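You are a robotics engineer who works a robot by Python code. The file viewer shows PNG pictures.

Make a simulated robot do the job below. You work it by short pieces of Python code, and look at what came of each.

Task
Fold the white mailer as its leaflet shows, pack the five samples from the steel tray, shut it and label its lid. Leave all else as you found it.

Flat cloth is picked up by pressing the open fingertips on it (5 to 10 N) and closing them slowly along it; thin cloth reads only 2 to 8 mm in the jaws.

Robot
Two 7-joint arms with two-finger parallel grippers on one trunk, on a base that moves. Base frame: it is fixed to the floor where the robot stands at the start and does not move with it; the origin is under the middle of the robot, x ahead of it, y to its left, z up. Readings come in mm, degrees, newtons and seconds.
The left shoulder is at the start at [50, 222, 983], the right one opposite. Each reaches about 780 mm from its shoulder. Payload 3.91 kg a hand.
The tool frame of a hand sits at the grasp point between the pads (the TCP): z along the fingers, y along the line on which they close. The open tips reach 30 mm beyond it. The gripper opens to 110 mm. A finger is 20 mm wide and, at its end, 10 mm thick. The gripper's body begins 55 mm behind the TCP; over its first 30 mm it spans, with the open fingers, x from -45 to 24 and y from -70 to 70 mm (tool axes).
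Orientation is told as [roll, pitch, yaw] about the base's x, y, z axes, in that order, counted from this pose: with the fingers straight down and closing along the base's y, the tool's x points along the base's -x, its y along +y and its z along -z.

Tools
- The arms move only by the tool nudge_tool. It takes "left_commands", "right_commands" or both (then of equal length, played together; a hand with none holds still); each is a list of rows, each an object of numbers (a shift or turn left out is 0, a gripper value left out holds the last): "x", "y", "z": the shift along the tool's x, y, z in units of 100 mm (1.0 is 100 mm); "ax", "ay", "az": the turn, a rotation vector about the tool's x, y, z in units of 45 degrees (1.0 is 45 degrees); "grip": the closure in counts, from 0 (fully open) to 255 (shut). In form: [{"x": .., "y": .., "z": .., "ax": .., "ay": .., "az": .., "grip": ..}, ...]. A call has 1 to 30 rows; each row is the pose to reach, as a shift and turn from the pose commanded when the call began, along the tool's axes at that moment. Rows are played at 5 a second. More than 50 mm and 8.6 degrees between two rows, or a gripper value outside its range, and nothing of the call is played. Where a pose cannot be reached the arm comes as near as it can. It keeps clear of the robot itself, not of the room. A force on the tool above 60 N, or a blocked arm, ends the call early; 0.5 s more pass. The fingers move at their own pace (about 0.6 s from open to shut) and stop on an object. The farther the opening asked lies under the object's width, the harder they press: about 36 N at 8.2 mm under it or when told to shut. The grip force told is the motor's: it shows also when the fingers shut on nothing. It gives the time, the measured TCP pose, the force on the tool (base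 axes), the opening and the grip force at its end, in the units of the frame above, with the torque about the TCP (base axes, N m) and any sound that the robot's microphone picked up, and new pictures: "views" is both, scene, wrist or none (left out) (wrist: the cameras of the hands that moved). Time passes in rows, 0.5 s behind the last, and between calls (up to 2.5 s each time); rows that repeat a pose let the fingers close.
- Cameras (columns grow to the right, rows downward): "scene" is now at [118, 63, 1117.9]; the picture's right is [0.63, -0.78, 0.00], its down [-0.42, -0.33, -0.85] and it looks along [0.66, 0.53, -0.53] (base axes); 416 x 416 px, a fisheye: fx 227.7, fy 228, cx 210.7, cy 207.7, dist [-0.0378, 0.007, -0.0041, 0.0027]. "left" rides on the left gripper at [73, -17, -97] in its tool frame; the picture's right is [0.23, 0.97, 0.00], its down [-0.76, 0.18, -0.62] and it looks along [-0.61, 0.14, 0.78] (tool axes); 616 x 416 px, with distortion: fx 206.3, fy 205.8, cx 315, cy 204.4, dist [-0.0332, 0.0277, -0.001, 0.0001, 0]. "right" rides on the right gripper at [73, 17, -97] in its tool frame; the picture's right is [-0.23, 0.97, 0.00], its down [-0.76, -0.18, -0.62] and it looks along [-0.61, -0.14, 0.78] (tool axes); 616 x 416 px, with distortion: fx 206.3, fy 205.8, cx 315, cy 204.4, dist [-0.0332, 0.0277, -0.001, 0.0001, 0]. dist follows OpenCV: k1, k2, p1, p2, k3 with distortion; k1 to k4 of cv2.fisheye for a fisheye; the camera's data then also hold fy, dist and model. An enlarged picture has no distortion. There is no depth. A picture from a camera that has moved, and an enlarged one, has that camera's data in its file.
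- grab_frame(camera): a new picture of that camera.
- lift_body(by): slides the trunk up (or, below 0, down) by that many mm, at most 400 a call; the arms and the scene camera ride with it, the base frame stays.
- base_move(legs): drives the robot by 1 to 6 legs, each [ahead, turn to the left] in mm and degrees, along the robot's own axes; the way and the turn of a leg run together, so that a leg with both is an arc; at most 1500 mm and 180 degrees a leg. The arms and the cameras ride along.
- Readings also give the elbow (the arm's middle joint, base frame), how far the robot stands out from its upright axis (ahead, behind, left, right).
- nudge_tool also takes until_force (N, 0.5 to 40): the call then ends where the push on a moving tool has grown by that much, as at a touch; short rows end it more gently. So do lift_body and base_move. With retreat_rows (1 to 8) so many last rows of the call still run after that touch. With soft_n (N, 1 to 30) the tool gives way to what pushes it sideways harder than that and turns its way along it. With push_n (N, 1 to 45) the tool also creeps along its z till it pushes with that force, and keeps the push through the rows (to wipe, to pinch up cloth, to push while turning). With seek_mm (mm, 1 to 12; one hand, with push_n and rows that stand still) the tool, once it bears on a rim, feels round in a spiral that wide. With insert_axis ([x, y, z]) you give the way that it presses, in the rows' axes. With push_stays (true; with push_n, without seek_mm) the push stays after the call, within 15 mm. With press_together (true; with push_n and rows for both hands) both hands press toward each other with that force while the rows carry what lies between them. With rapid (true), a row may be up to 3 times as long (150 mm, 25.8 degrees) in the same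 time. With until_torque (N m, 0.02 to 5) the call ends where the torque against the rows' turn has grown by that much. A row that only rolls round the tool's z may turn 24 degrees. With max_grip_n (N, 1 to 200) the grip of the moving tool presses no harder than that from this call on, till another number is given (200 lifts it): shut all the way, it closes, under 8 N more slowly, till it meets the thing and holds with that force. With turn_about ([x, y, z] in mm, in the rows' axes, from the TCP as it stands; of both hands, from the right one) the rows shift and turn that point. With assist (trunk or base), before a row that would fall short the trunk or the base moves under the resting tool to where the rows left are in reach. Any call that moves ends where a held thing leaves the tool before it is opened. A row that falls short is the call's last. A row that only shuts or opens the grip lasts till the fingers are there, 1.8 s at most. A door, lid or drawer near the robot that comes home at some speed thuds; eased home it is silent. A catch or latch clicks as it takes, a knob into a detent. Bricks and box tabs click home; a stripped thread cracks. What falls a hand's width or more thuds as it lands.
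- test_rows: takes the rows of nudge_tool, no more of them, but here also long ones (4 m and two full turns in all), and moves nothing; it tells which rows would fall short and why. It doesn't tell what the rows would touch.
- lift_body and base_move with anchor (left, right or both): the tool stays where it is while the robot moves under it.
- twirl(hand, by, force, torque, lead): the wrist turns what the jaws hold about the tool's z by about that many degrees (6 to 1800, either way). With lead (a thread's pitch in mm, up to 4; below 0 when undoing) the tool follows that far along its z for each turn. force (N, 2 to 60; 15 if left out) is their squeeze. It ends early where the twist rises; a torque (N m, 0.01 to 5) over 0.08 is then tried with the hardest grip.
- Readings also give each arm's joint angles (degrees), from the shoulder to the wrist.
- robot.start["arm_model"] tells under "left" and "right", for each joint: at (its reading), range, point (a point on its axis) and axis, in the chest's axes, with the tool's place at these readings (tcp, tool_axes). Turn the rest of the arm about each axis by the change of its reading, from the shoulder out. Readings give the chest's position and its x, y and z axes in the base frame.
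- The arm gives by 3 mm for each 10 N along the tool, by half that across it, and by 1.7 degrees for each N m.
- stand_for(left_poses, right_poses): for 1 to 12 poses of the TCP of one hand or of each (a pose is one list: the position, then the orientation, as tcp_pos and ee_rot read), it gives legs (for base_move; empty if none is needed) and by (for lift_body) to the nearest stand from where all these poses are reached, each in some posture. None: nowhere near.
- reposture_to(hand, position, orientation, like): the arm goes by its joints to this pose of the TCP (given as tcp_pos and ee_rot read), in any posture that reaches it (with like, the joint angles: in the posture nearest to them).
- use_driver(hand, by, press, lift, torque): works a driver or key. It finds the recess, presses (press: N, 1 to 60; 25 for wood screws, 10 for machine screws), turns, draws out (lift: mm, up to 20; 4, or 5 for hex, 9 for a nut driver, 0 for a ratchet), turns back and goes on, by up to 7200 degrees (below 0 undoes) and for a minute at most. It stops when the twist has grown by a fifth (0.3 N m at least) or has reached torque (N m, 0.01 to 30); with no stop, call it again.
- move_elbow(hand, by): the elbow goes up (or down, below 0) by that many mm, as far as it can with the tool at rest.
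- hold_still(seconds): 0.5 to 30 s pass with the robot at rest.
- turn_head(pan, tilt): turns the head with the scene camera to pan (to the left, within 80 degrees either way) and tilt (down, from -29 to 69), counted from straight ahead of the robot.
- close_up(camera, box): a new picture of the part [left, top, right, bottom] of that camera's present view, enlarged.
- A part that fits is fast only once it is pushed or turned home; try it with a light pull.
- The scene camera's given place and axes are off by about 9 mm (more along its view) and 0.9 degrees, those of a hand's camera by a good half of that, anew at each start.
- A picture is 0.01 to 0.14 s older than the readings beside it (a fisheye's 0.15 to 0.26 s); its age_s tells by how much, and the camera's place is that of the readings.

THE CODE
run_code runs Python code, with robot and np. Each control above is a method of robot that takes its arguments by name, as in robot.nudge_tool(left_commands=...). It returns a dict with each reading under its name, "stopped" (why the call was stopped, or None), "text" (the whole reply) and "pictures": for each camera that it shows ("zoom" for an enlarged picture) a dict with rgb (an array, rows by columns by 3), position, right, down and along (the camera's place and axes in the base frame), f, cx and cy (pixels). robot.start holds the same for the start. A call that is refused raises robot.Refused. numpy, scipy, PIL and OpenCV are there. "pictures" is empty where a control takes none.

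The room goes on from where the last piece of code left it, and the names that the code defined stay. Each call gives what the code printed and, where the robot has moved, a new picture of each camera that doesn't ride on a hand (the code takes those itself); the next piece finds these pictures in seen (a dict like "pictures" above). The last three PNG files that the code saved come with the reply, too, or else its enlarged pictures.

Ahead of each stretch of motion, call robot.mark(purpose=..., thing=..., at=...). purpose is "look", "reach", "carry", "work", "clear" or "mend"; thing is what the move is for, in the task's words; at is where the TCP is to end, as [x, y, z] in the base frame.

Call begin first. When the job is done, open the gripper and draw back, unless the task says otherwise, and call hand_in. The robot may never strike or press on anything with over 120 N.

Request:
begin()

```text
The code runs in /workdir/runs/start0.
clock: 0.0
left_tcp_pos: [345.8, 386.6, 946.4]
left_ee_rot: [0.0, 0.1, 0.0]
left_contact_force: [0.1, 0.8, 0.0]
left_moment: [0.04, 0.04, 0.0]
left_gripper_width: 109.8
left_grip_force: 0.0
left_joint angles: [-3.7, 115.1, 16.8, 109.2, 117.8, -92.8, 24.5]
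left_elbow: [76.6, 491.2, 1112.9]
right_tcp_pos: [402.4, 30.8, 949.8]
right_ee_rot: [0.0, 0.0, -0.1]
right_contact_force: [-0.2, 0.6, 0.1]
right_moment: [-0.01, -0.01, 0.02]
right_gripper_width: 110.4
right_grip_force: 0.1
right_joint angles: [101.6, 6.5, -74.4, 84.4, -79.7, 107.7, -98.9]
right_elbow: [340.9, -234.3, 1048.1]
trunk travel left (down, up): [-225.0, 257.0]
robot x, y, heading: [0.5, -2.1, 0.0]
stands out: [447.0, 293.0, 560.0, 298.0]
chest position: [-0.4, 1.2, 982.7]
chest axes: [[1.0, 0.0, 0.0], [0.0, 1.0, 0.0], [0.0, 0.0, 1.0]]
head pan, tilt: [38.9, 32.2]
at 0 s; pictures: scene
```

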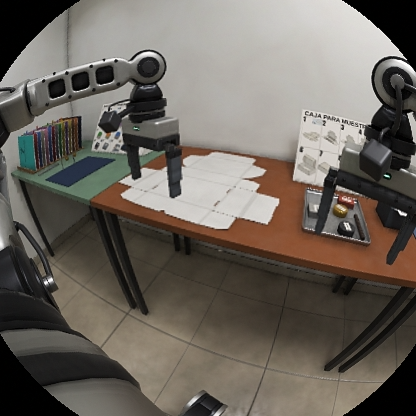

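```python
from PIL import Image
import json
print(robot.start.keys())
print(robot.start['arm_model'])
def save(p,name,scale=1):
    im=Image.fromarray(p['rgb'])
    if scale!=1: im=im.resize((int(im.width*scale),int(im.height*scale)),Image.LANCZOS)
    im.save(name)
r=robot.close_up(camera='scene',box=[285,100,385,200])
print(r['text'])
p=r['pictures']['zoom']; print({k:v for k,v in p.items() if k!='rgb'}, p['rgb'].shape)
save(p,'leaf.png')
L=robot.grab_frame(camera='left')['pictures']['left']; save(L,'l.png',2)
R=robot.grab_frame(camera='right')['pictures']['right']; save(R,'r.png',2)
print({k:v for k,v in L.items() if k!='rgb'})
print({k:v for k,v in R.items() if k!='rgb'})
```

```text
dict_keys(['stopped', 'text', 'clock', 'left_tcp_pos', 'left_ee_rot', 'left_contact_force', 'left_moment', 'left_gripper_width', 'left_grip_force', 'left_joint angles', 'left_elbow', 'right_tcp_pos', 'right_ee_rot', 'right_contact_force', 'right_moment', 'right_gripper_width', 'right_grip_force', 'right_joint angles', 'right_elbow', 'trunk travel left (down, up)', 'robot x, y, heading', 'stands out', 'chest position', 'chest axes', 'head pan, tilt', 'pictures', 'arm_model'])
{'left': {'at': [-3.7, 115.1, 16.79, 109.21, 117.75, -92.78, 24.48], 'range': [[-66.0, 170.0], [-23.0, 147.0], [-147.0, 147.0], [2.0, 144.0], [-164.0, 164.0], [-115.0, 115.0], [-172.0, 172.0]], 'point': [[50.0, 157.8, 0.0], [50.0, 222.2, 0.0], [52.4, 303.1, 37.8], [77.6, 489.3, 129.9], [168.3, 467.5, 143.8], [346.3, 386.4, 153.3], [346.3, 386.4, 98.3]], 'axis': [[0.0, -1.0, 0.0], [0.9979, 0.0, -0.0645], [-0.0273, -0.9056, -0.4233], [0.2323, 0.4061, -0.8838], [-0.9091, 0.4137, -0.0489], [-0.4142, -0.9102, -0.0002], [-0.0004, 0.0, 1.0]], 'slides': [False, False, False, False, False, False, False], 'tcp': [346.4, 386.4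, -36.7], 'tool_axes': [[-1.0, -0.0002, -0.0004], [-0.0002, 1.0, 0.0], [0.0004, 0.0, -1.0]]}, 'right': {'at': [101.64, 6.48, -74.39, 84.38, -79.65, 107.69, -98.91], 'range': [[-66.0, 170.0], [-23.0, 147.0], [-147.0, 147.0], [2.0, 144.0], [-164.0, 164.0], [-115.0, 115.0], [-172.0, 172.0]], 'point': [[50.0, -157.8, 0.0], [50.0, -222.2, 0.0], [136.9, -232.3, 17.9], [340.7, -236.7, 65.4], [373.5, -154.1, 96.8], [402.3, 30.3, 156.3], [402.4, 30.3, 101.3]], 'axis': [[0.0, -1.0, 0.0], [0.2018, 0.0, -0.9794], [0.9732, -0.1129, 0.2005], [-0.2241, -0.2674, 0.9372], [0.1473, 0.9413, 0.3038], [-0.988, 0.1547, -0.0004], [0.0004, -0.0001, -1.0]], 'slides': [False, False, False, False, False, False, False], 'tcp': [402.4, 30.3, -33.7], 'tool_axes': [[-1.0, -0.0001, -0.0004], [-0.0001, 1.0, -0.0001], [0.0004, -0.0001, -1.0]]}}
2.31 times; it has an f, cx and cy of its own
{'position': array([ 118. ,   63. , 1117.9]), 'right': array([ 0.628 , -0.7782,  0.    ]), 'down': array([-0.4151, -0.3349, -0.8459]), 'along': array([ 0.6583,  0.5312, -0.5333]), 'f': 526.2, 'cx': -179.1, 'cy': 400.6, 'age_s': 0.232} (416, 416, 3)
{'position': array([ 272.6,  370.1, 1043.3]), 'right': array([-2.264e-01,  9.740e-01, -3.000e-04]), 'down': array([0.7618, 0.1773, 0.6231]), 'along': array([ 0.607 ,  0.1408, -0.7821]), 'f': 206.3, 'cx': 315.0, 'cy': 204.4, 'fy': 205.8, 'dist': array([-0.0332,  0.0277, -0.001 ,  0.0001,  0.    ]), 'model': 'radial', 'age_s': 0.038}
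{'position': array([ 329.6,   47.6, 1046.6]), 'right': array([0.2271, 0.9739, 0.001 ]), 'down': array([ 0.7621, -0.1783,  0.6224]), 'along': array([ 0.6063, -0.1406, -0.7827]), 'f': 206.3, 'cx': 315.0, 'cy': 204.4, 'fy': 205.8, 'dist': array([-0.0332,  0.0277, -0.001 ,  0.0001,  0.    ]), 'model': 'radial', 'age_s': 0.028}
at 0 s; pictures: leaf.png, l.png, r.png
```

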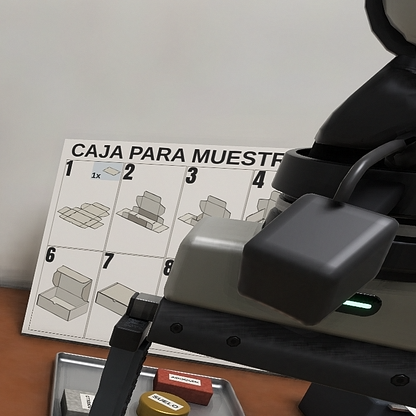

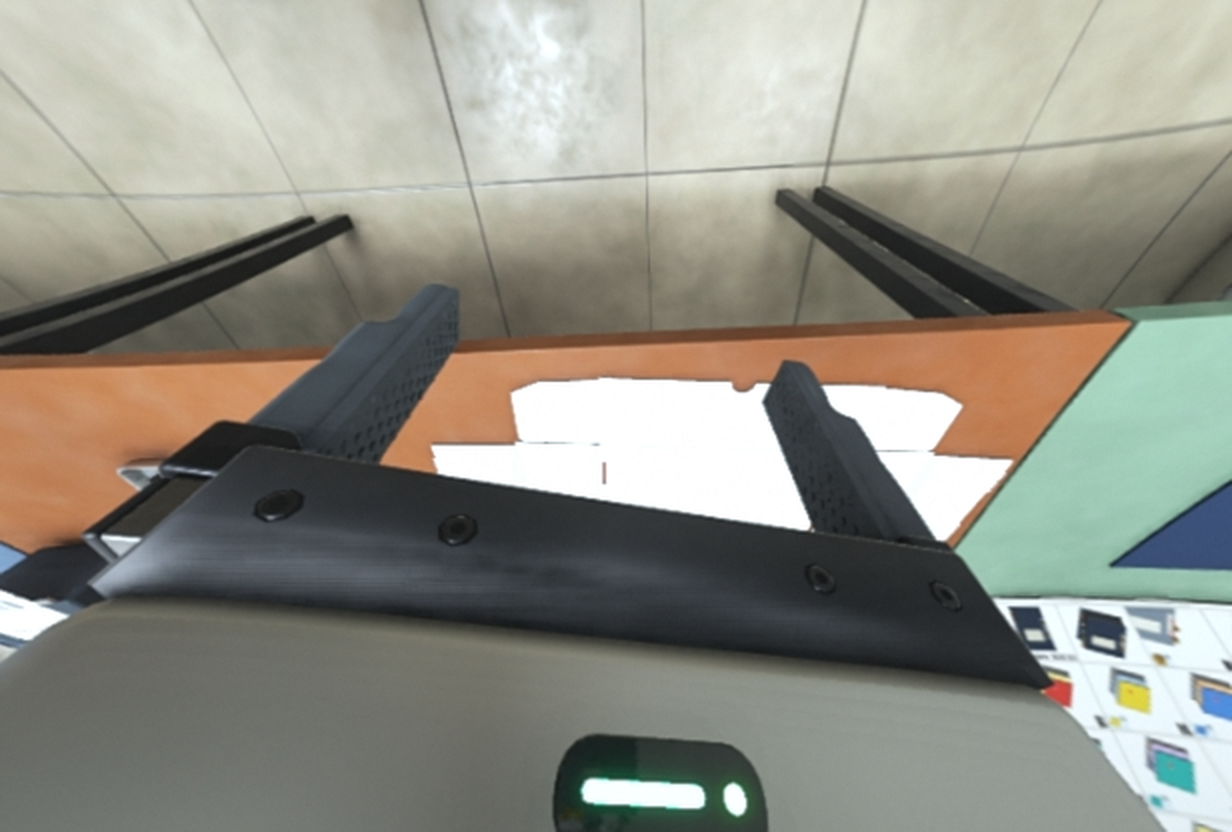

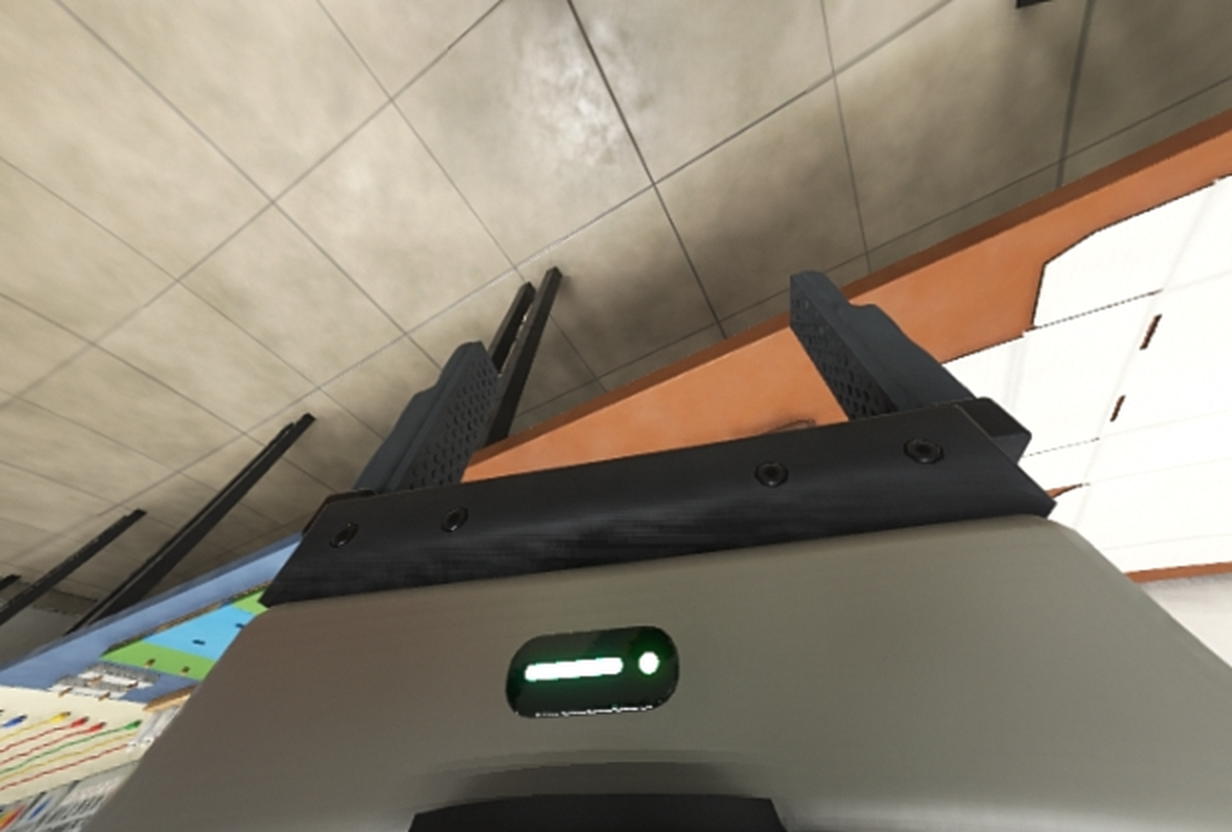

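```python
import cv2
S=robot.grab_frame(camera='scene')['pictures']['scene']; save(S,'s.png',3)
print({k:v for k,v in S.items() if k!='rgb'})
p=robot.close_up(camera='scene',box=[110,110,290,290])['pictures']['zoom']; save(p,'a.png',2.5)
p=robot.close_up(camera='scene',box=[290,170,390,270])['pictures']['zoom']; save(p,'b.png',2.5)
```

```text
{'position': array([ 118. ,   63. , 1117.9]), 'right': array([ 0.628 , -0.7782,  0.    ]), 'down': array([-0.4151, -0.3349, -0.8459]), 'along': array([ 0.6583,  0.5312, -0.5333]), 'f': 227.7, 'cx': 210.7, 'cy': 207.7, 'fy': 228.0, 'dist': array([-0.0378,  0.007 , -0.0041,  0.0027]), 'model': 'fisheye', 'age_s': 0.232}
at 0 s; pictures: s.png, a.png, b.png
```

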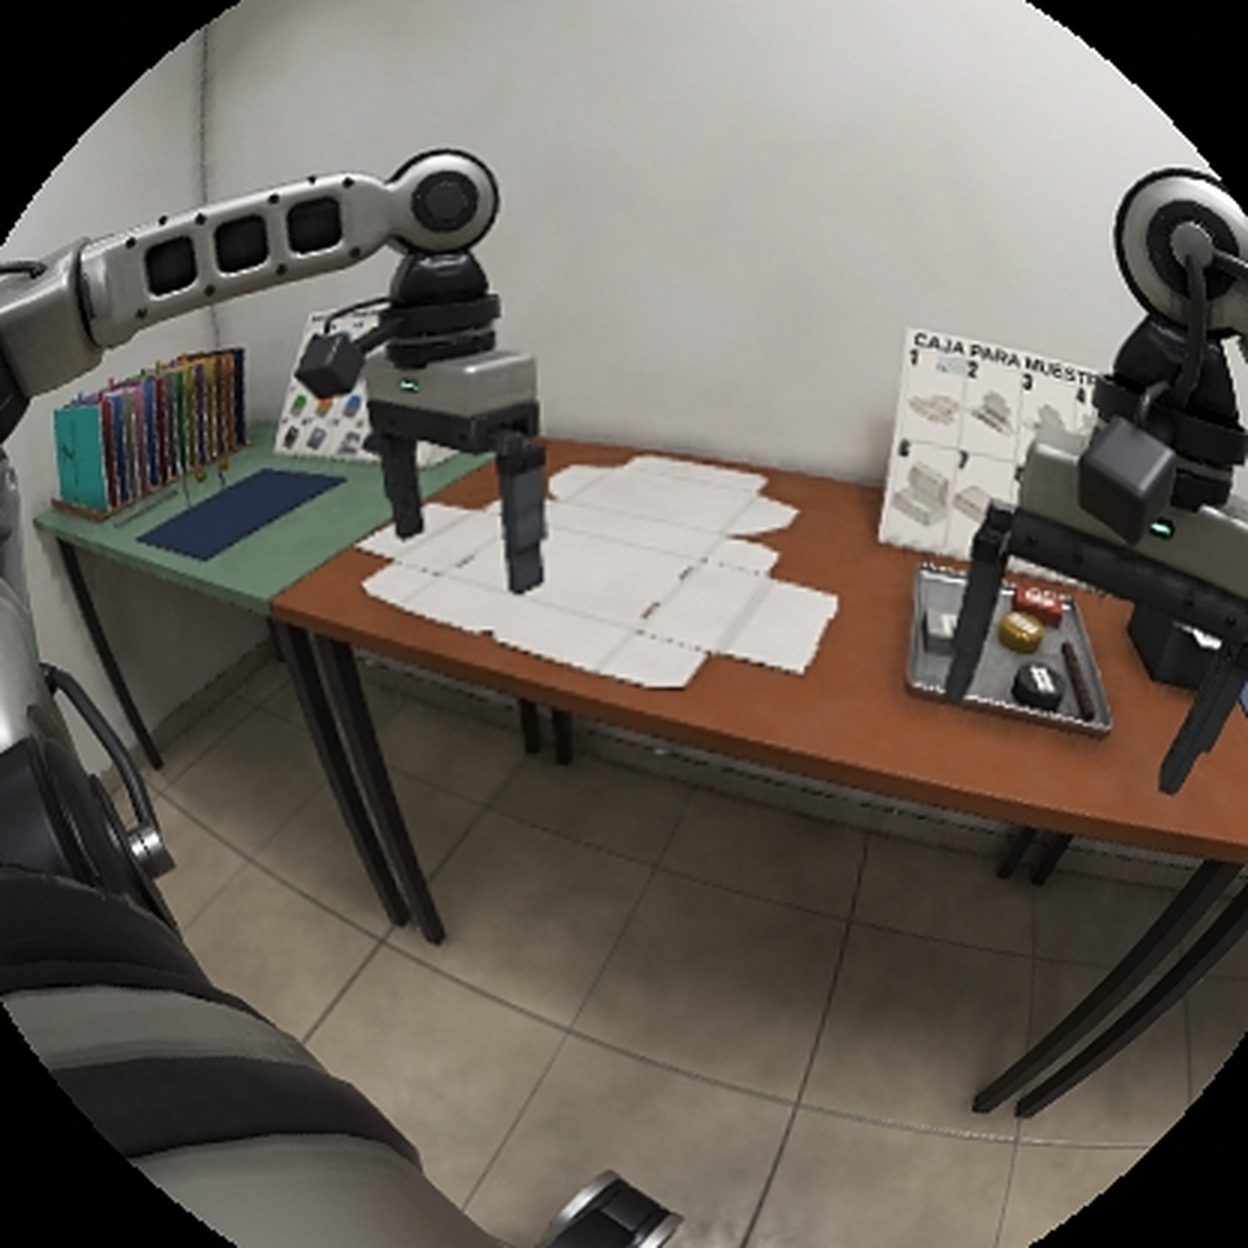

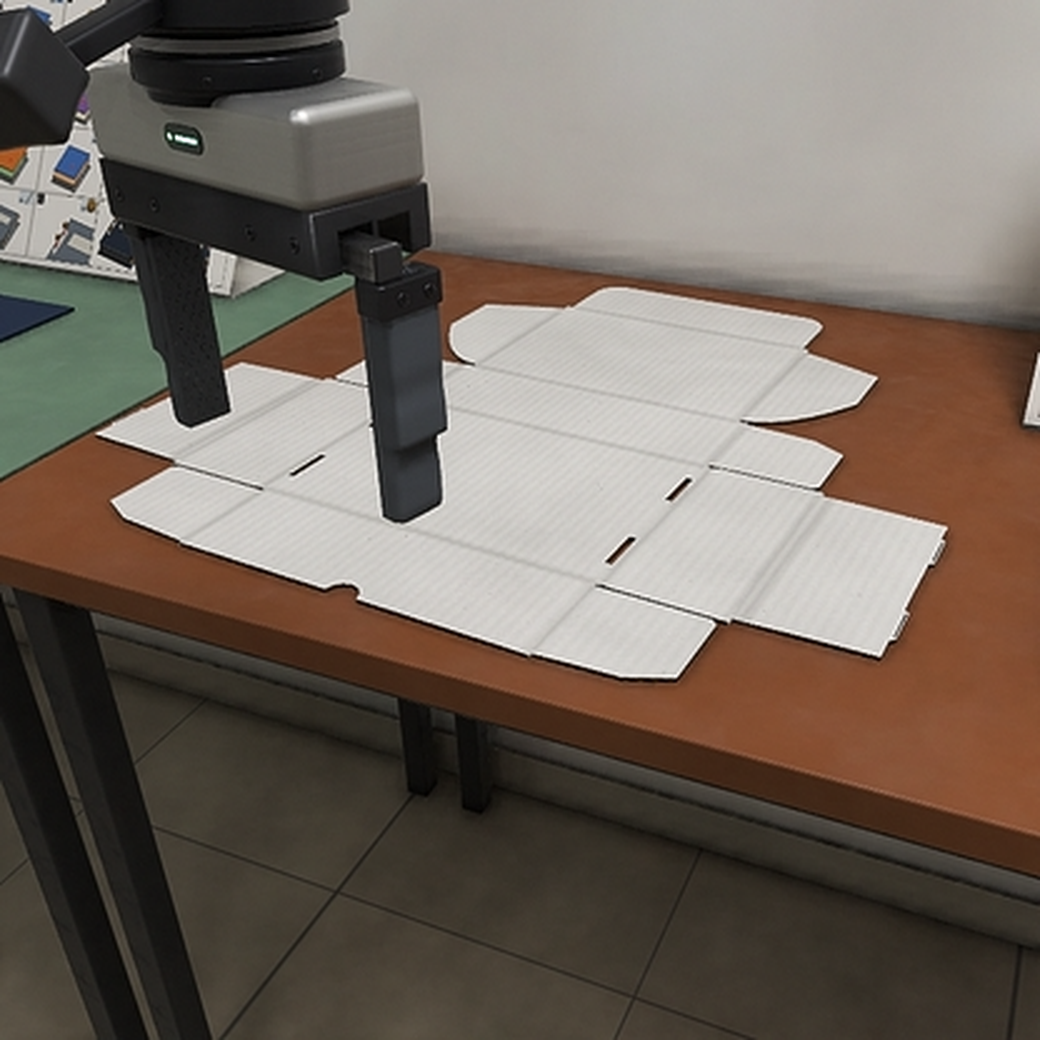

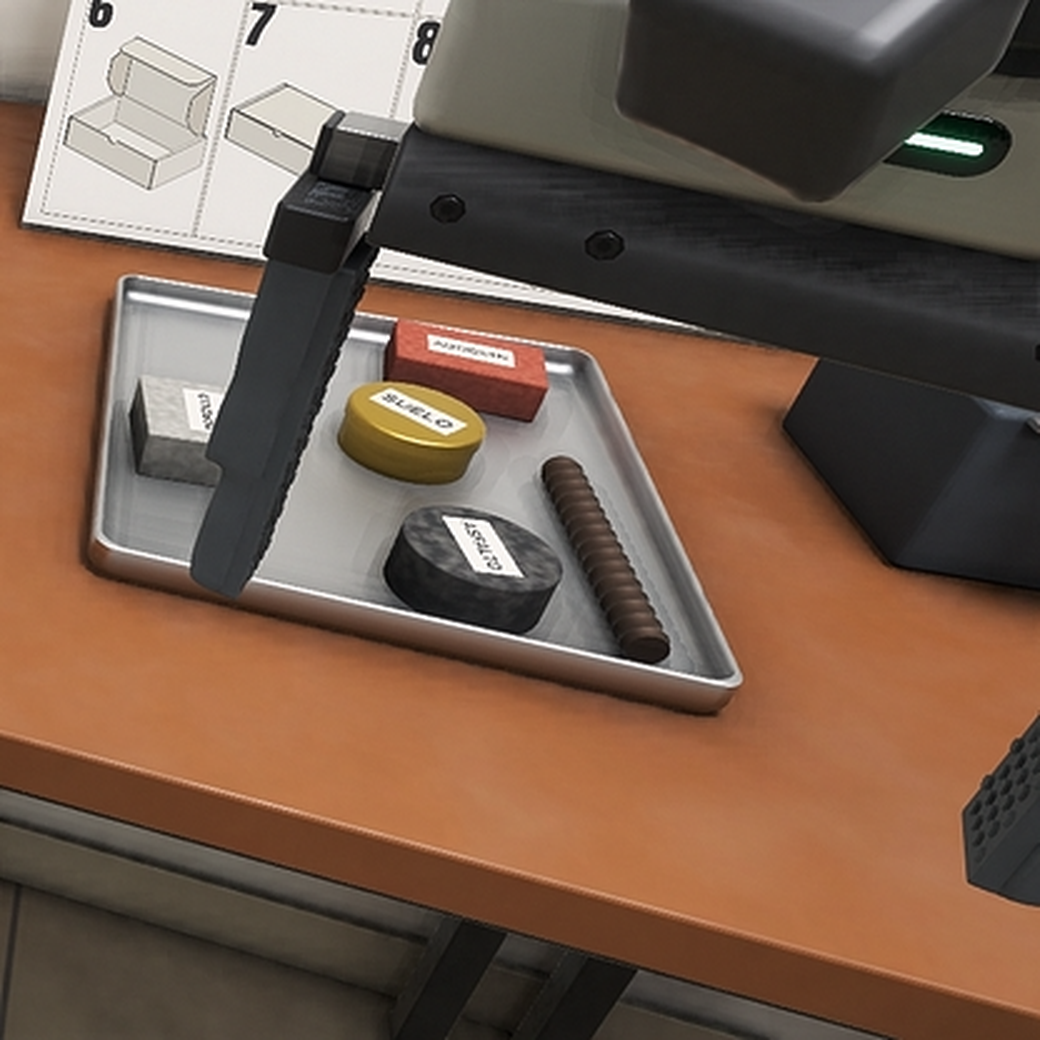

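```python
def zoom(cam,box,name=None,scale=2):
    p=robot.close_up(camera=cam,box=[int(b) for b in box])['pictures']['zoom']
    if name: save(p,name,scale)
    return p
p=zoom('scene',[296,110,340,154],'a.png',2.5)
p=zoom('scene',[325,115,369,159],'b.png',2.5)
p=zoom('scene',[292,145,336,189],'c.png',2.5)
```

```text
at 0 s; pictures: a.png, b.png, c.png
```

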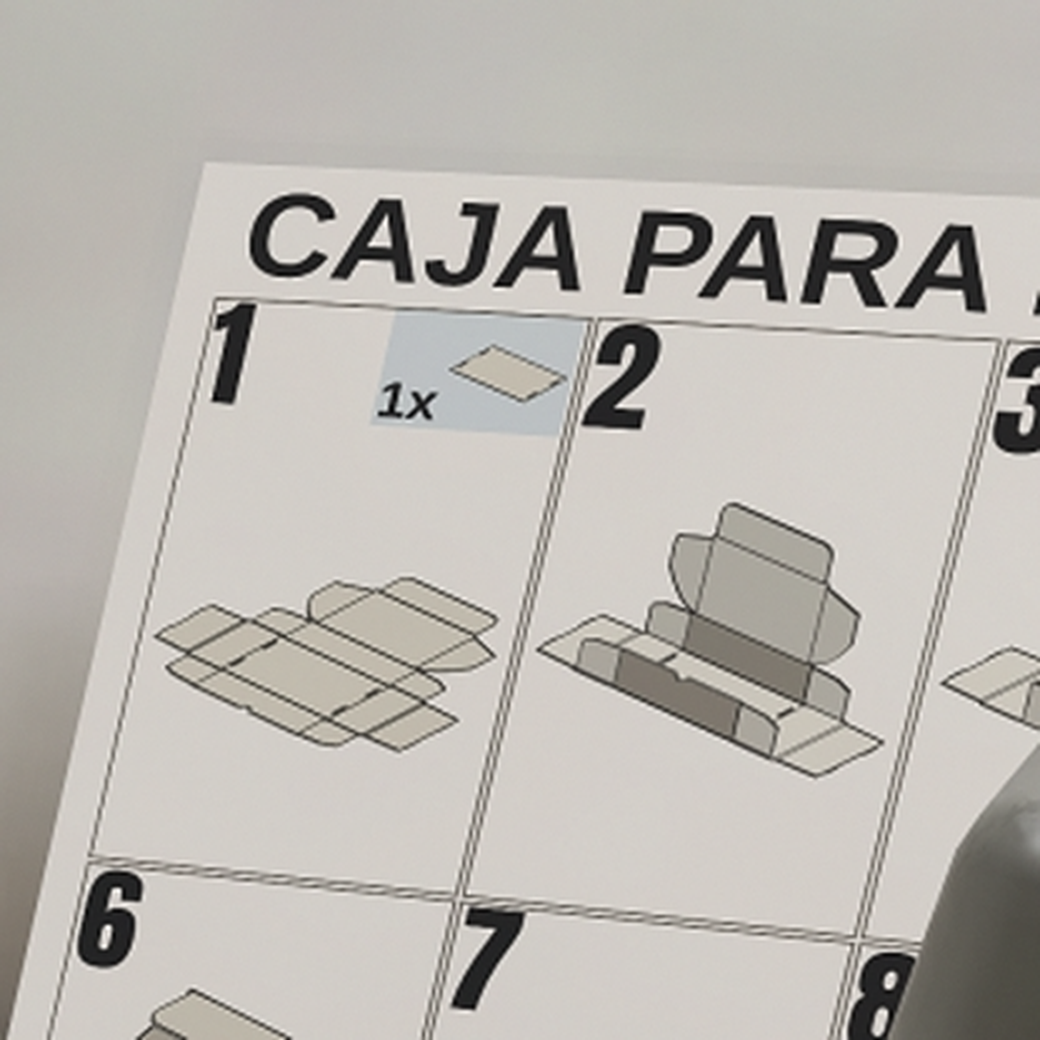

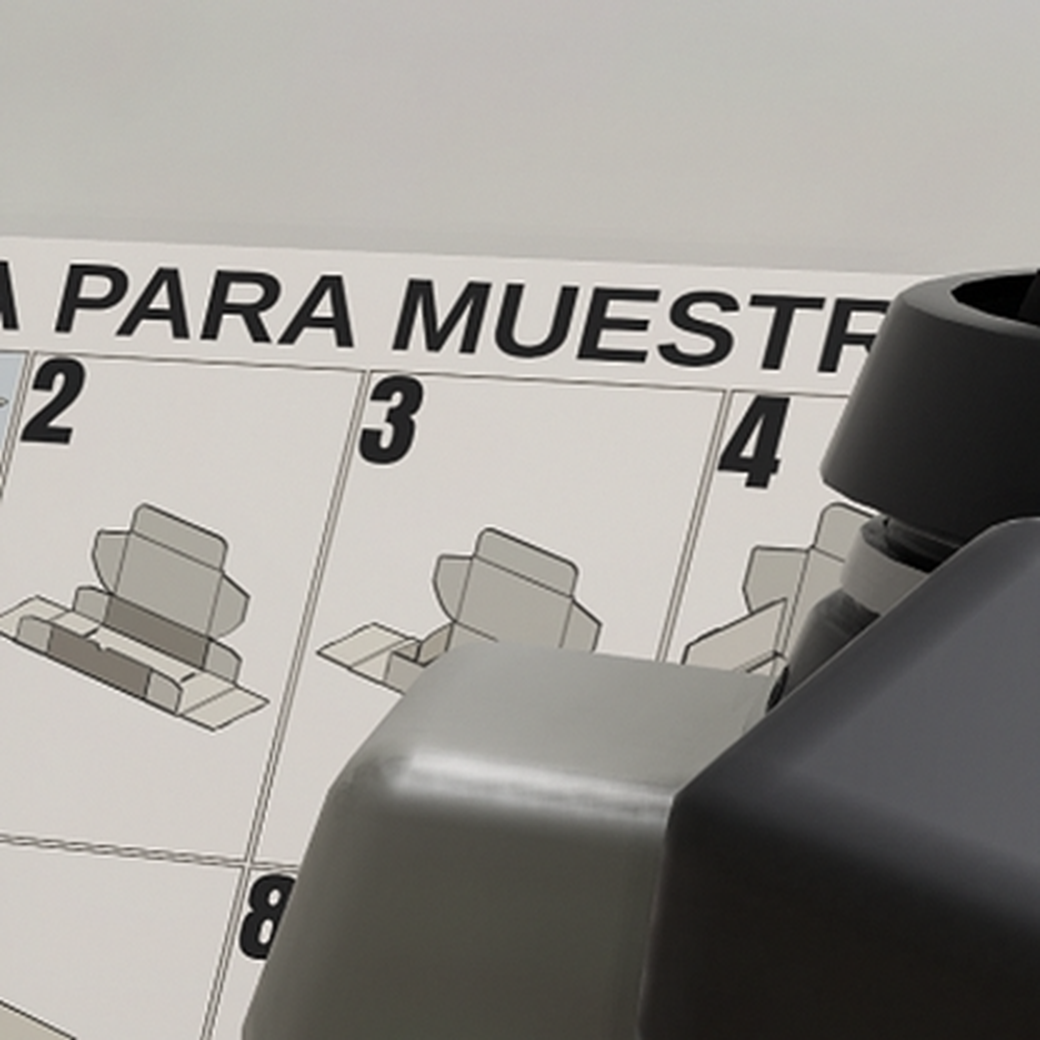

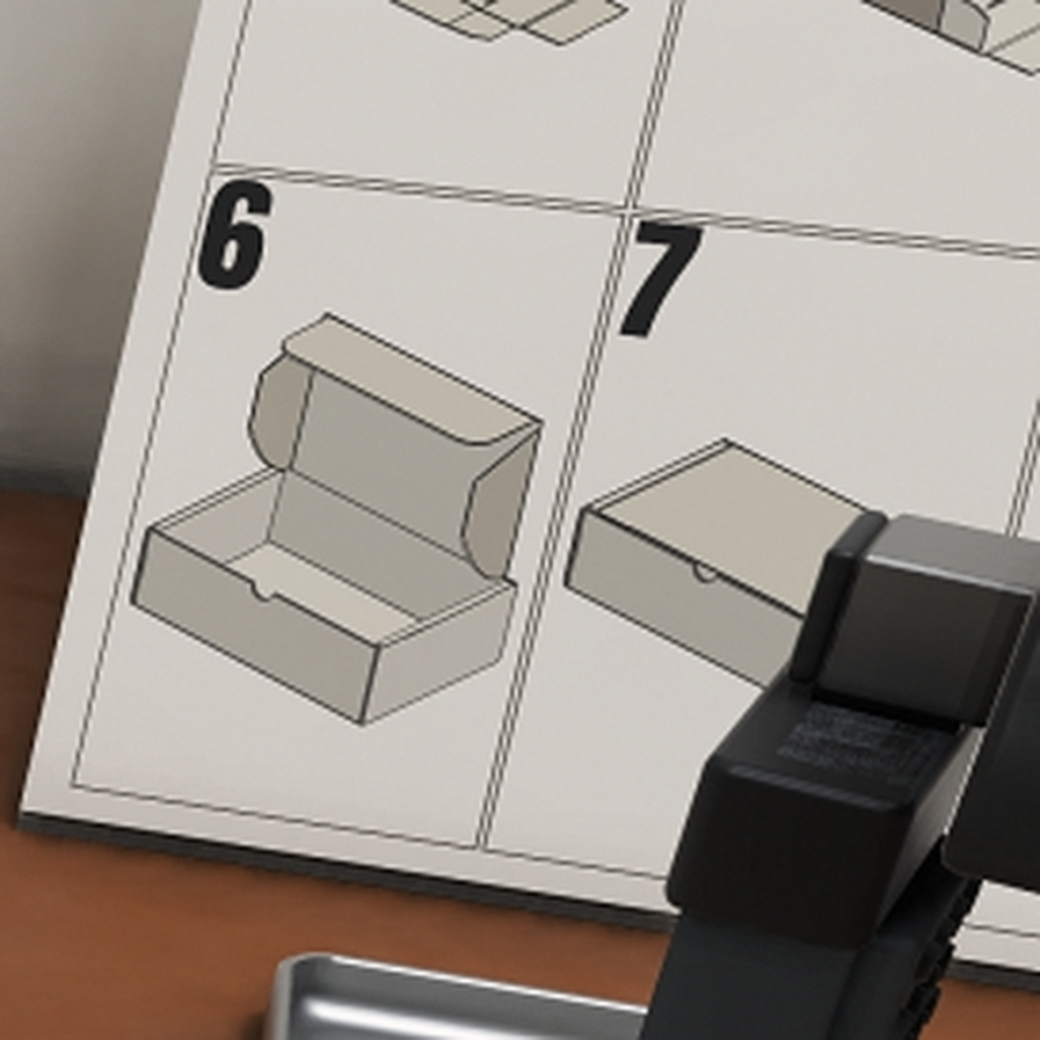

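```python
def ray(p,uv):
    uv=np.array(uv,float).reshape(-1,1,2)
    K=np.array([[p['f'],0,p['cx']],[0,p.get('fy',p['f']),p['cy']],[0,0,1]])
    m=p.get('model')
    if m=='fisheye': n=cv2.fisheye.undistortPoints(uv,K,np.array(p['dist']))
    elif m=='radial': n=cv2.undistortPointsIter(uv,K,np.array(p['dist']),None,None,(3,100,1e-9))
    else: n=(uv-np.array([p['cx'],p['cy']]))/p['f']
    n=n.reshape(-1,2)
    d=n[:,:1]*p['right']+n[:,1:]*p['down']+p['along']
    return d/np.linalg.norm(d,axis=1,keepdims=True)
def proj(p,P):
    P=np.array(P,float).reshape(-1,3)-p['position']
    c=np.stack([P@p['right'],P@p['down'],P@p['along']],1)
    m=p.get('model')
    z=np.maximum(c[:,2],1e-6)
    if m=='fisheye':
        r=np.hypot(c[:,0],c[:,1]); th=np.arctan2(r,c[:,2]); k=p['dist']
        td=th*(1+k[0]*th**2+k[1]*th**4+k[2]*th**6+k[3]*th**8)
        x=c[:,0]/np.maximum(r,1e-9)*td; y=c[:,1]/np.maximum(r,1e-9)*td
    else:
        x=c[:,0]/z; y=c[:,1]/z
        if m=='radial':
            k=p['dist']; r2=x*x+y*y; f=1+k[0]*r2+k[1]*r2**2+k[4]*r2**3
            x,y=x*f+2*k[2]*x*y+k[3]*(r2+2*x*x), y*f+k[2]*(r2+2*y*y)+2*k[3]*x*y
    return np.stack([x*p['f']+p['cx'],y*p.get('fy',p['f'])+p['cy']],1)
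def onz(p,uv,z):
    d=ray(p,uv); t=(z-p['position'][2])/d[:,2]
    return p['position']+d*t[:,None]
def tri(obs):
    A=np.zeros((3,3)); b=np.zeros(3)
    for p,uv in obs:
        d=ray(p,uv)[0]; M=np.eye(3)-np.outer(d,d); A+=M; b+=M@p['position']
    X=np.linalg.solve(A,b)
    return X,[round(float(np.linalg.norm(np.cross(X-p['position'],ray(p,uv)[0]))),1) for p,uv in obs]
def us(uv,s): return (np.array(uv,float)+0.5)/s-0.5
np.set_printoptions(precision=1,suppress=True)
zs=zoom('scene',[110,130,290,250],'a.png',3); print(zs['rgb'].shape)
zl=zoom('left',[200,140,400,275],'b.png',2); print(zl['rgb'].shape)
zr=zoom('right',[440,70,616,290],'c.png',2); print(zr['rgb'].shape)
```

```text
(416, 416, 3)
(417, 616, 3)
(417, 616, 3)
at 0 s; pictures: a.png, b.png, c.png
```

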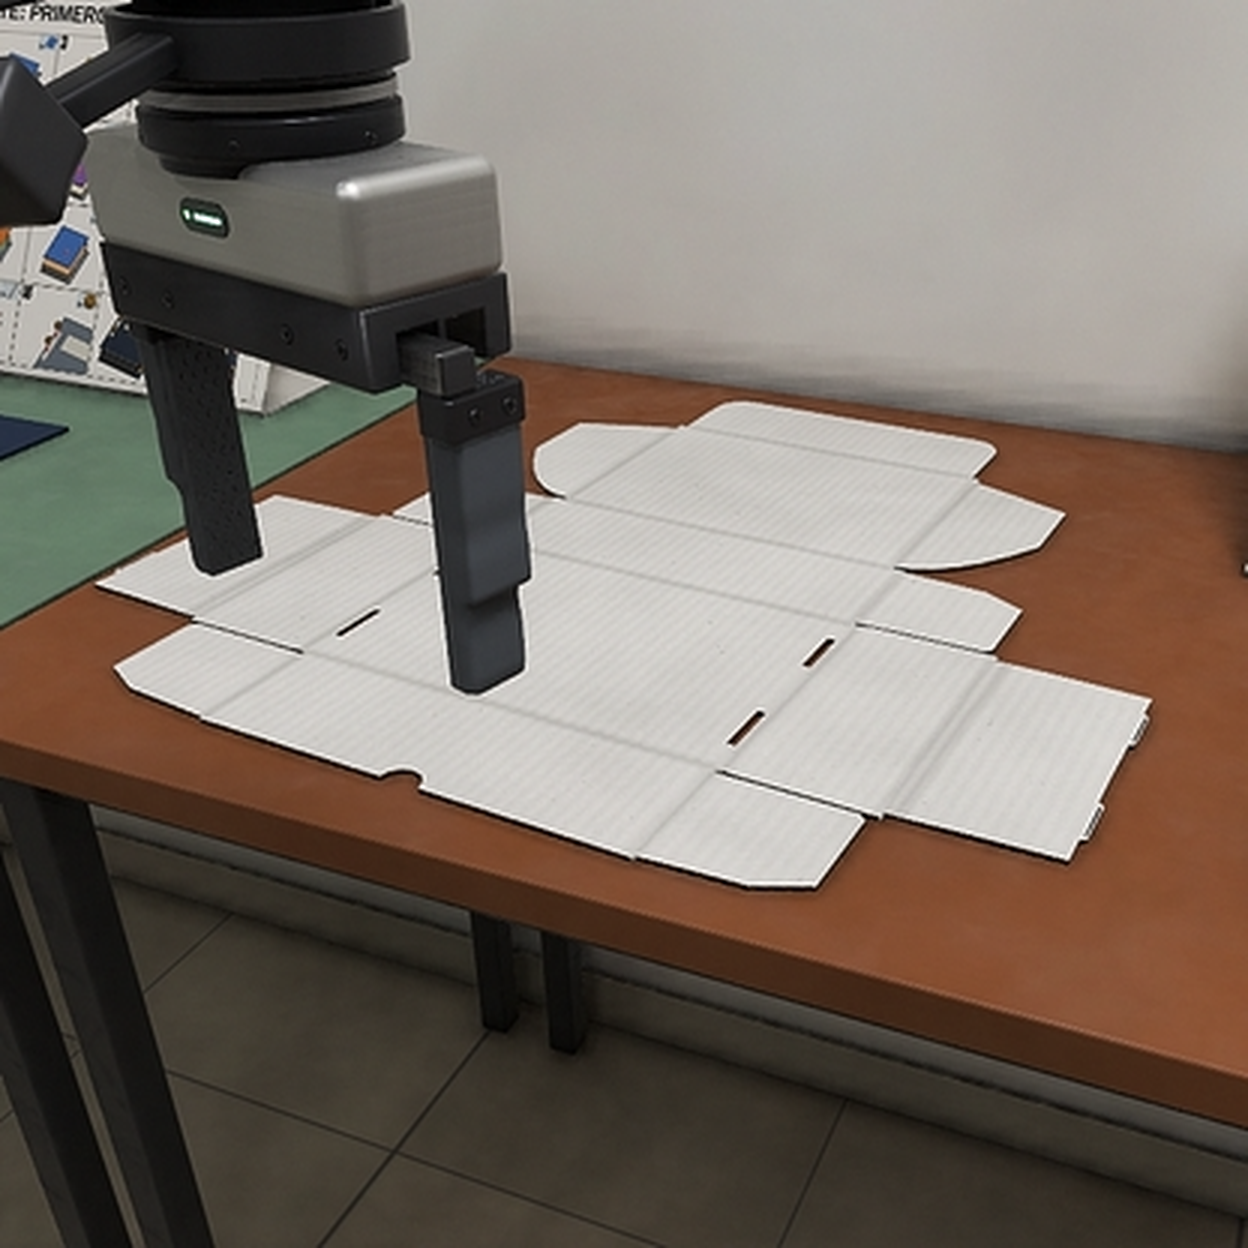

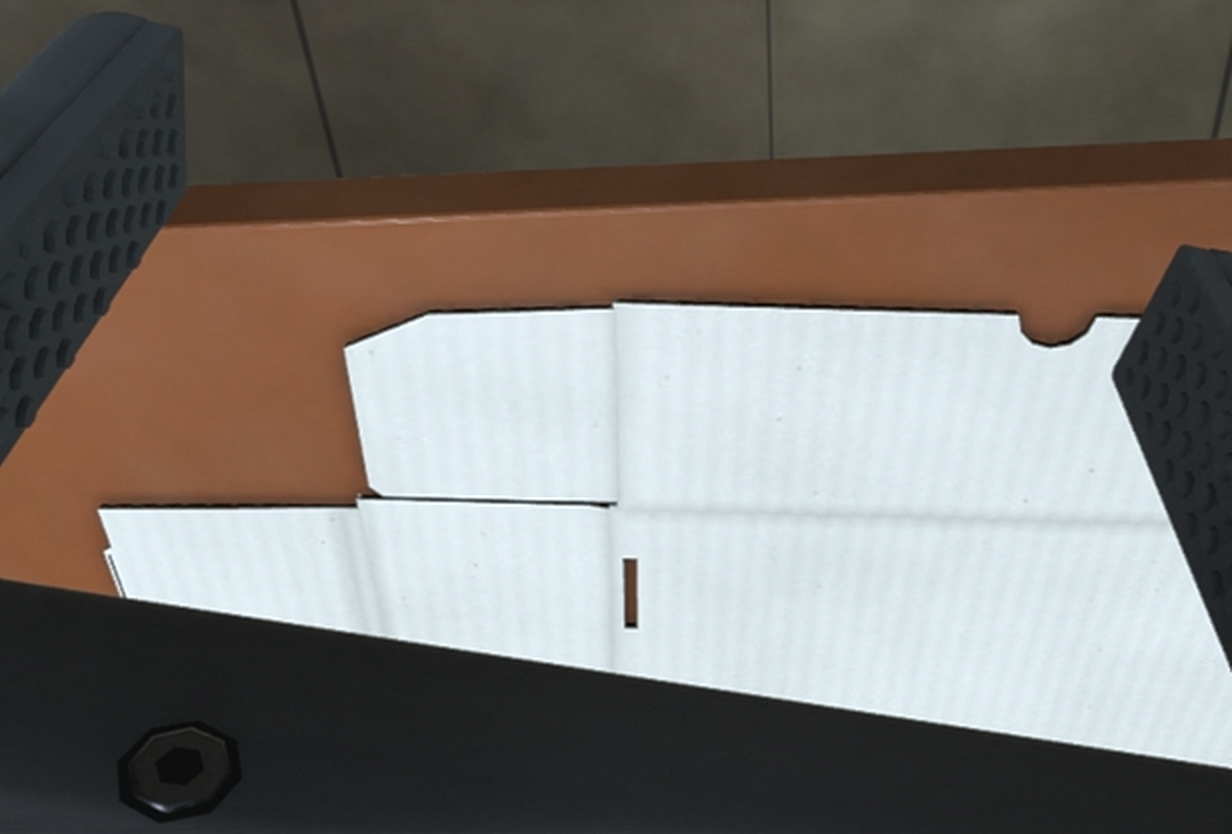

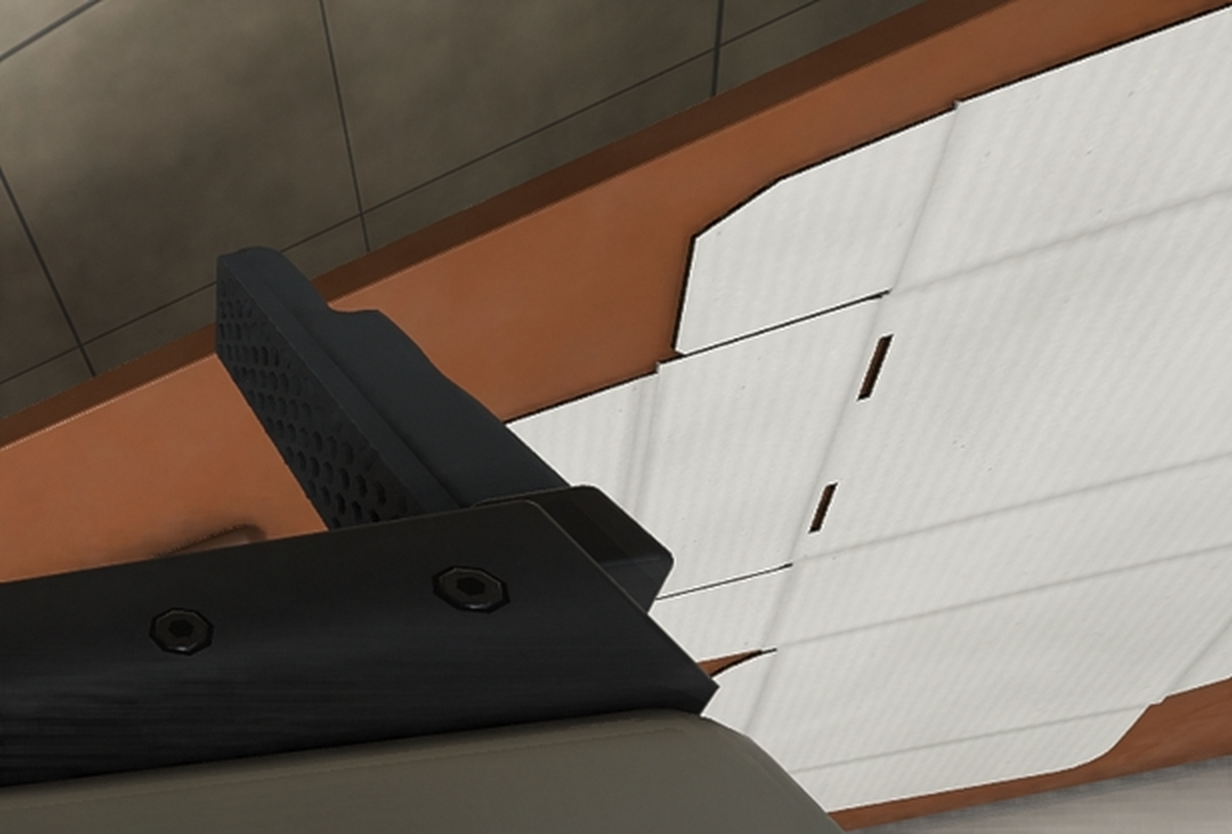

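```python
pts={'earcorner':((815,886),(345,348),(694,238)),
'earcham':((749,886),(430,314),(782,180)),
'frontcorner':((634,858),(614,303),(957,103)),
'basecorner':((717,771),(616,504),(889,292)),
'slotnear':((731,743),(630,559),(888,336)),
'slotfar':((761,712),(630,628),(862,399)),
'sidecorner':((882,816),(358,496),(657,364))}
for k,(a,b,c) in pts.items():
    print(k,tri([(zs,us(a,3)),(zl,us(b,2)),(zr,us(c,2))]),tri([(zl,us(b,2)),(zr,us(c,2))]))
def ortho(p,z,x0,x1,y0,y1,s=2,grid=50):
    xs=np.arange(x1,x0,-1/s); ys=np.arange(y1,y0,-1/s)
    X,Y=np.meshgrid(xs,ys,indexing='ij')
    P=np.stack([X,Y,np.full_like(X,z)],-1).reshape(-1,3)
    uv=proj(p,P).reshape(X.shape+(2,)).astype(np.float32)
    im=cv2.remap(p['rgb'],uv[...,0],uv[...,1],cv2.INTER_CUBIC).copy()
    if grid:
        for x in range(int(np.ceil(x0/grid))*grid,int(x1),grid):
            r=int(round((x1-x)*s)); ov=im.copy(); cv2.line(ov,(0,r),(im.shape[1],r),(0,120,255),1); im=cv2.addWeighted(im,.6,ov,.4,0); cv2.putText(im,str(x),(2,r-2),0,0.45,(0,0,255),1)
        for y in range(int(np.ceil(y0/grid))*grid,int(y1),grid):
            c=int(round((y1-y)*s)); ov=im.copy(); cv2.line(ov,(c,0),(c,im.shape[0]),(0,120,255),1); im=cv2.addWeighted(im,.6,ov,.4,0); cv2.putText(im,str(y),(c+2,12),0,0.45,(0,0,255),1)
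    return im
```

```text
earcorner (array([500.3, 316.4, 757.8]), [6.8, 1.4, 7.2]) (array([501.2, 316.4, 751.3]), [3.3, 3.3])
earcham (array([483.7, 338.5, 757.7]), [6.4, 1.6, 6.5]) (array([484.1, 339.1, 751.6]), [2.8, 2.8])
frontcorner (array([469.1, 387.6, 756.9]), [6.9, 1.3, 7.0]) (array([470. , 388.6, 749.8]), [2.9, 2.9])
basecorner (array([542.9, 401.8, 757.2]), [7.4, 1.2, 7.7]) (array([544.3, 402.9, 750.3]), [3.6, 3.6])
slotnear (array([564.2, 410.4, 758.5]), [7.6, 1.2, 8.1]) (array([565.7, 411.6, 751.7]), [3.9, 3.9])
slotfar (array([597.1, 416.9, 757.9]), [7.8, 1.1, 8.5]) (array([598.9, 418. , 751.1]), [4.3, 4.3])
sidecorner (array([558.1, 322.6, 757.3]), [8.2, 1.9, 8.2]) (array([559.1, 323.2, 750.3]), [3.7, 3.7])
at 0 s; pictures: none, as the robot has not moved
```

```python
Image.fromarray(ortho(zs,760,380,1020,180,900,s=1.7)).save('a.png')
Image.fromarray(ortho(S,757,350,1050,-300,900,s=1)).save('b.png')
zl2=zoom('left',[200,140,520,300])
Image.fromarray(ortho(zl2,753,380,720,180,900,s=1.7)).save('c.png')
```

```text
at 0 s; pictures: a.png, b.png, c.png
```

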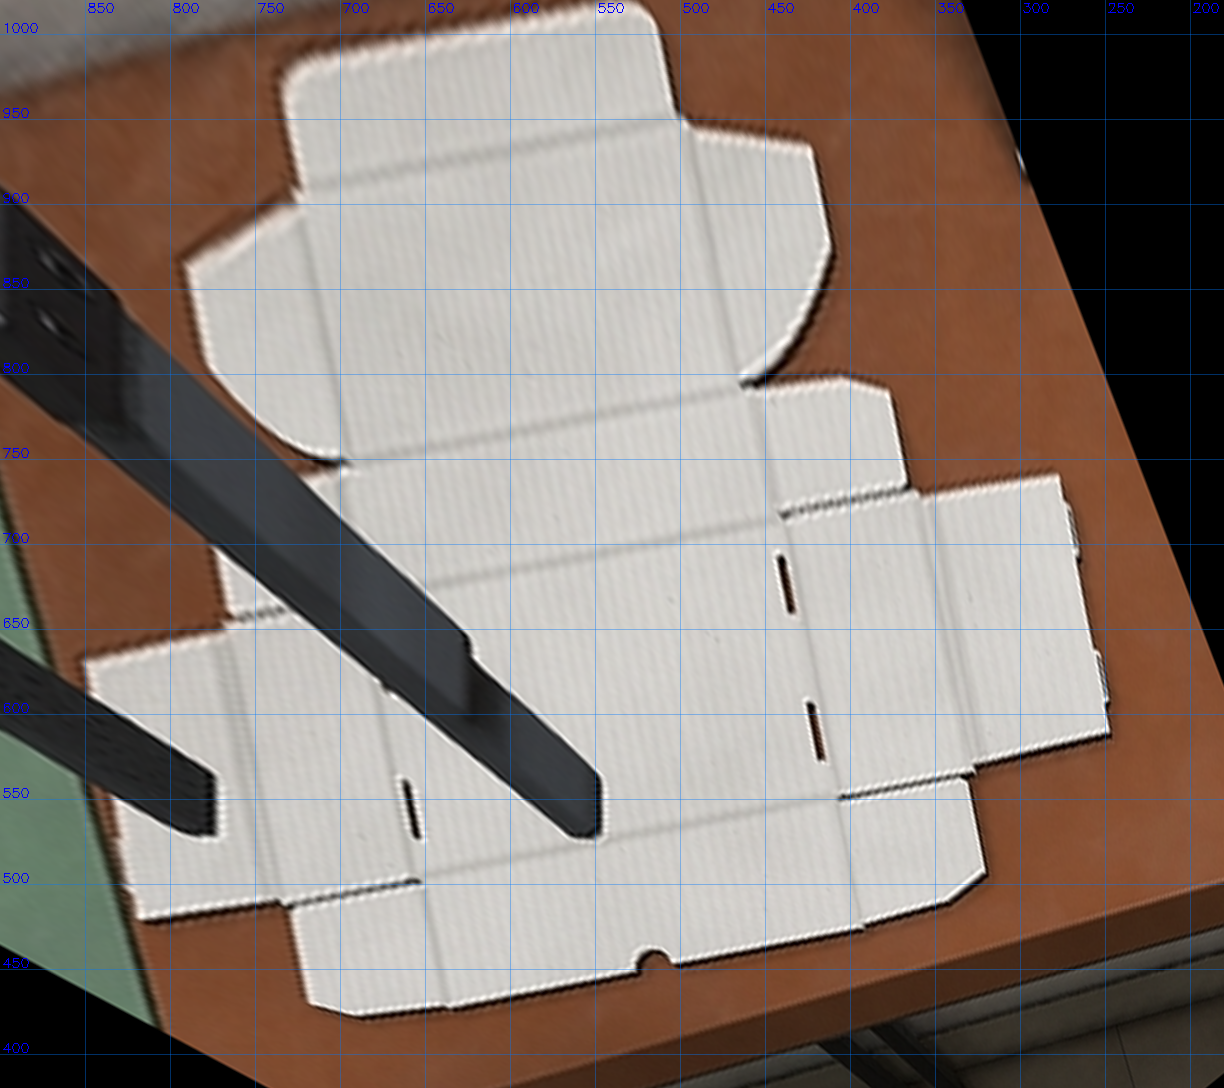

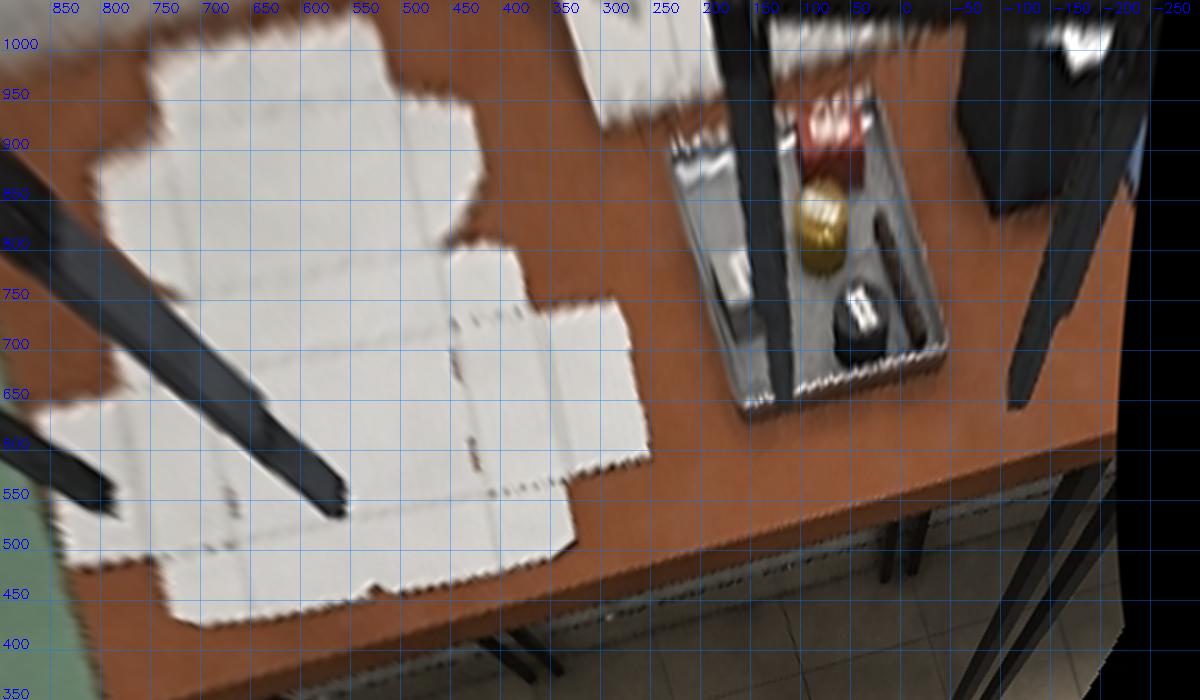

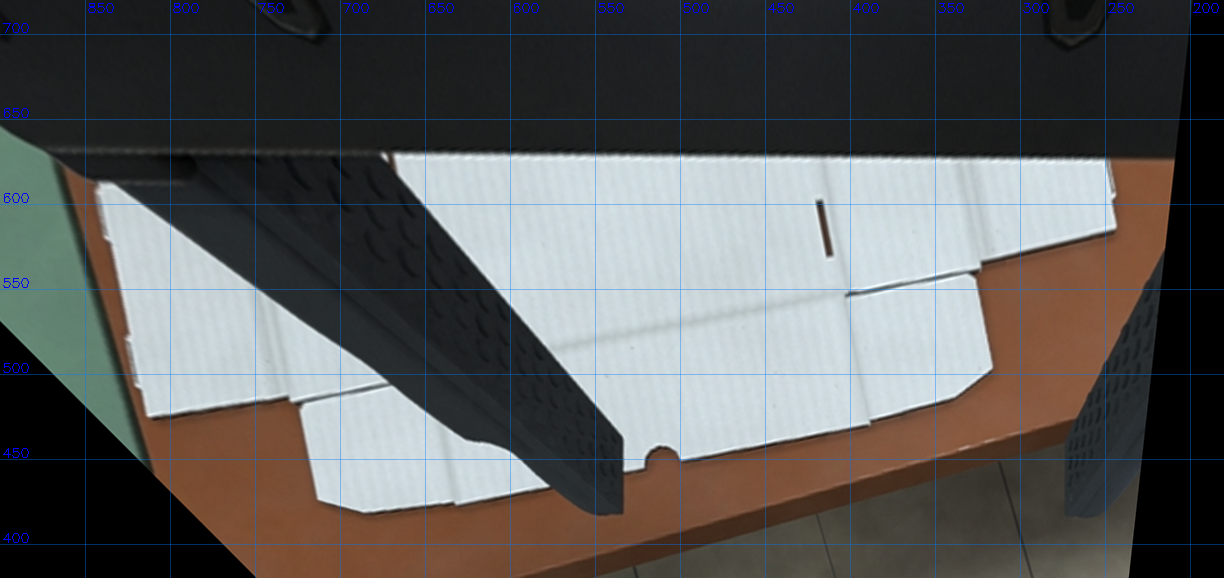

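```python
z1=zoom('scene',[240,188,285,233],'a.png',2.5)
z2=zoom('left',[210,175,310,243],'b.png',2)
z3=zoom('scene',[228,145,278,195],'c.png',2.5)
```

```text
at 0 s; pictures: a.png, b.png, c.png
```

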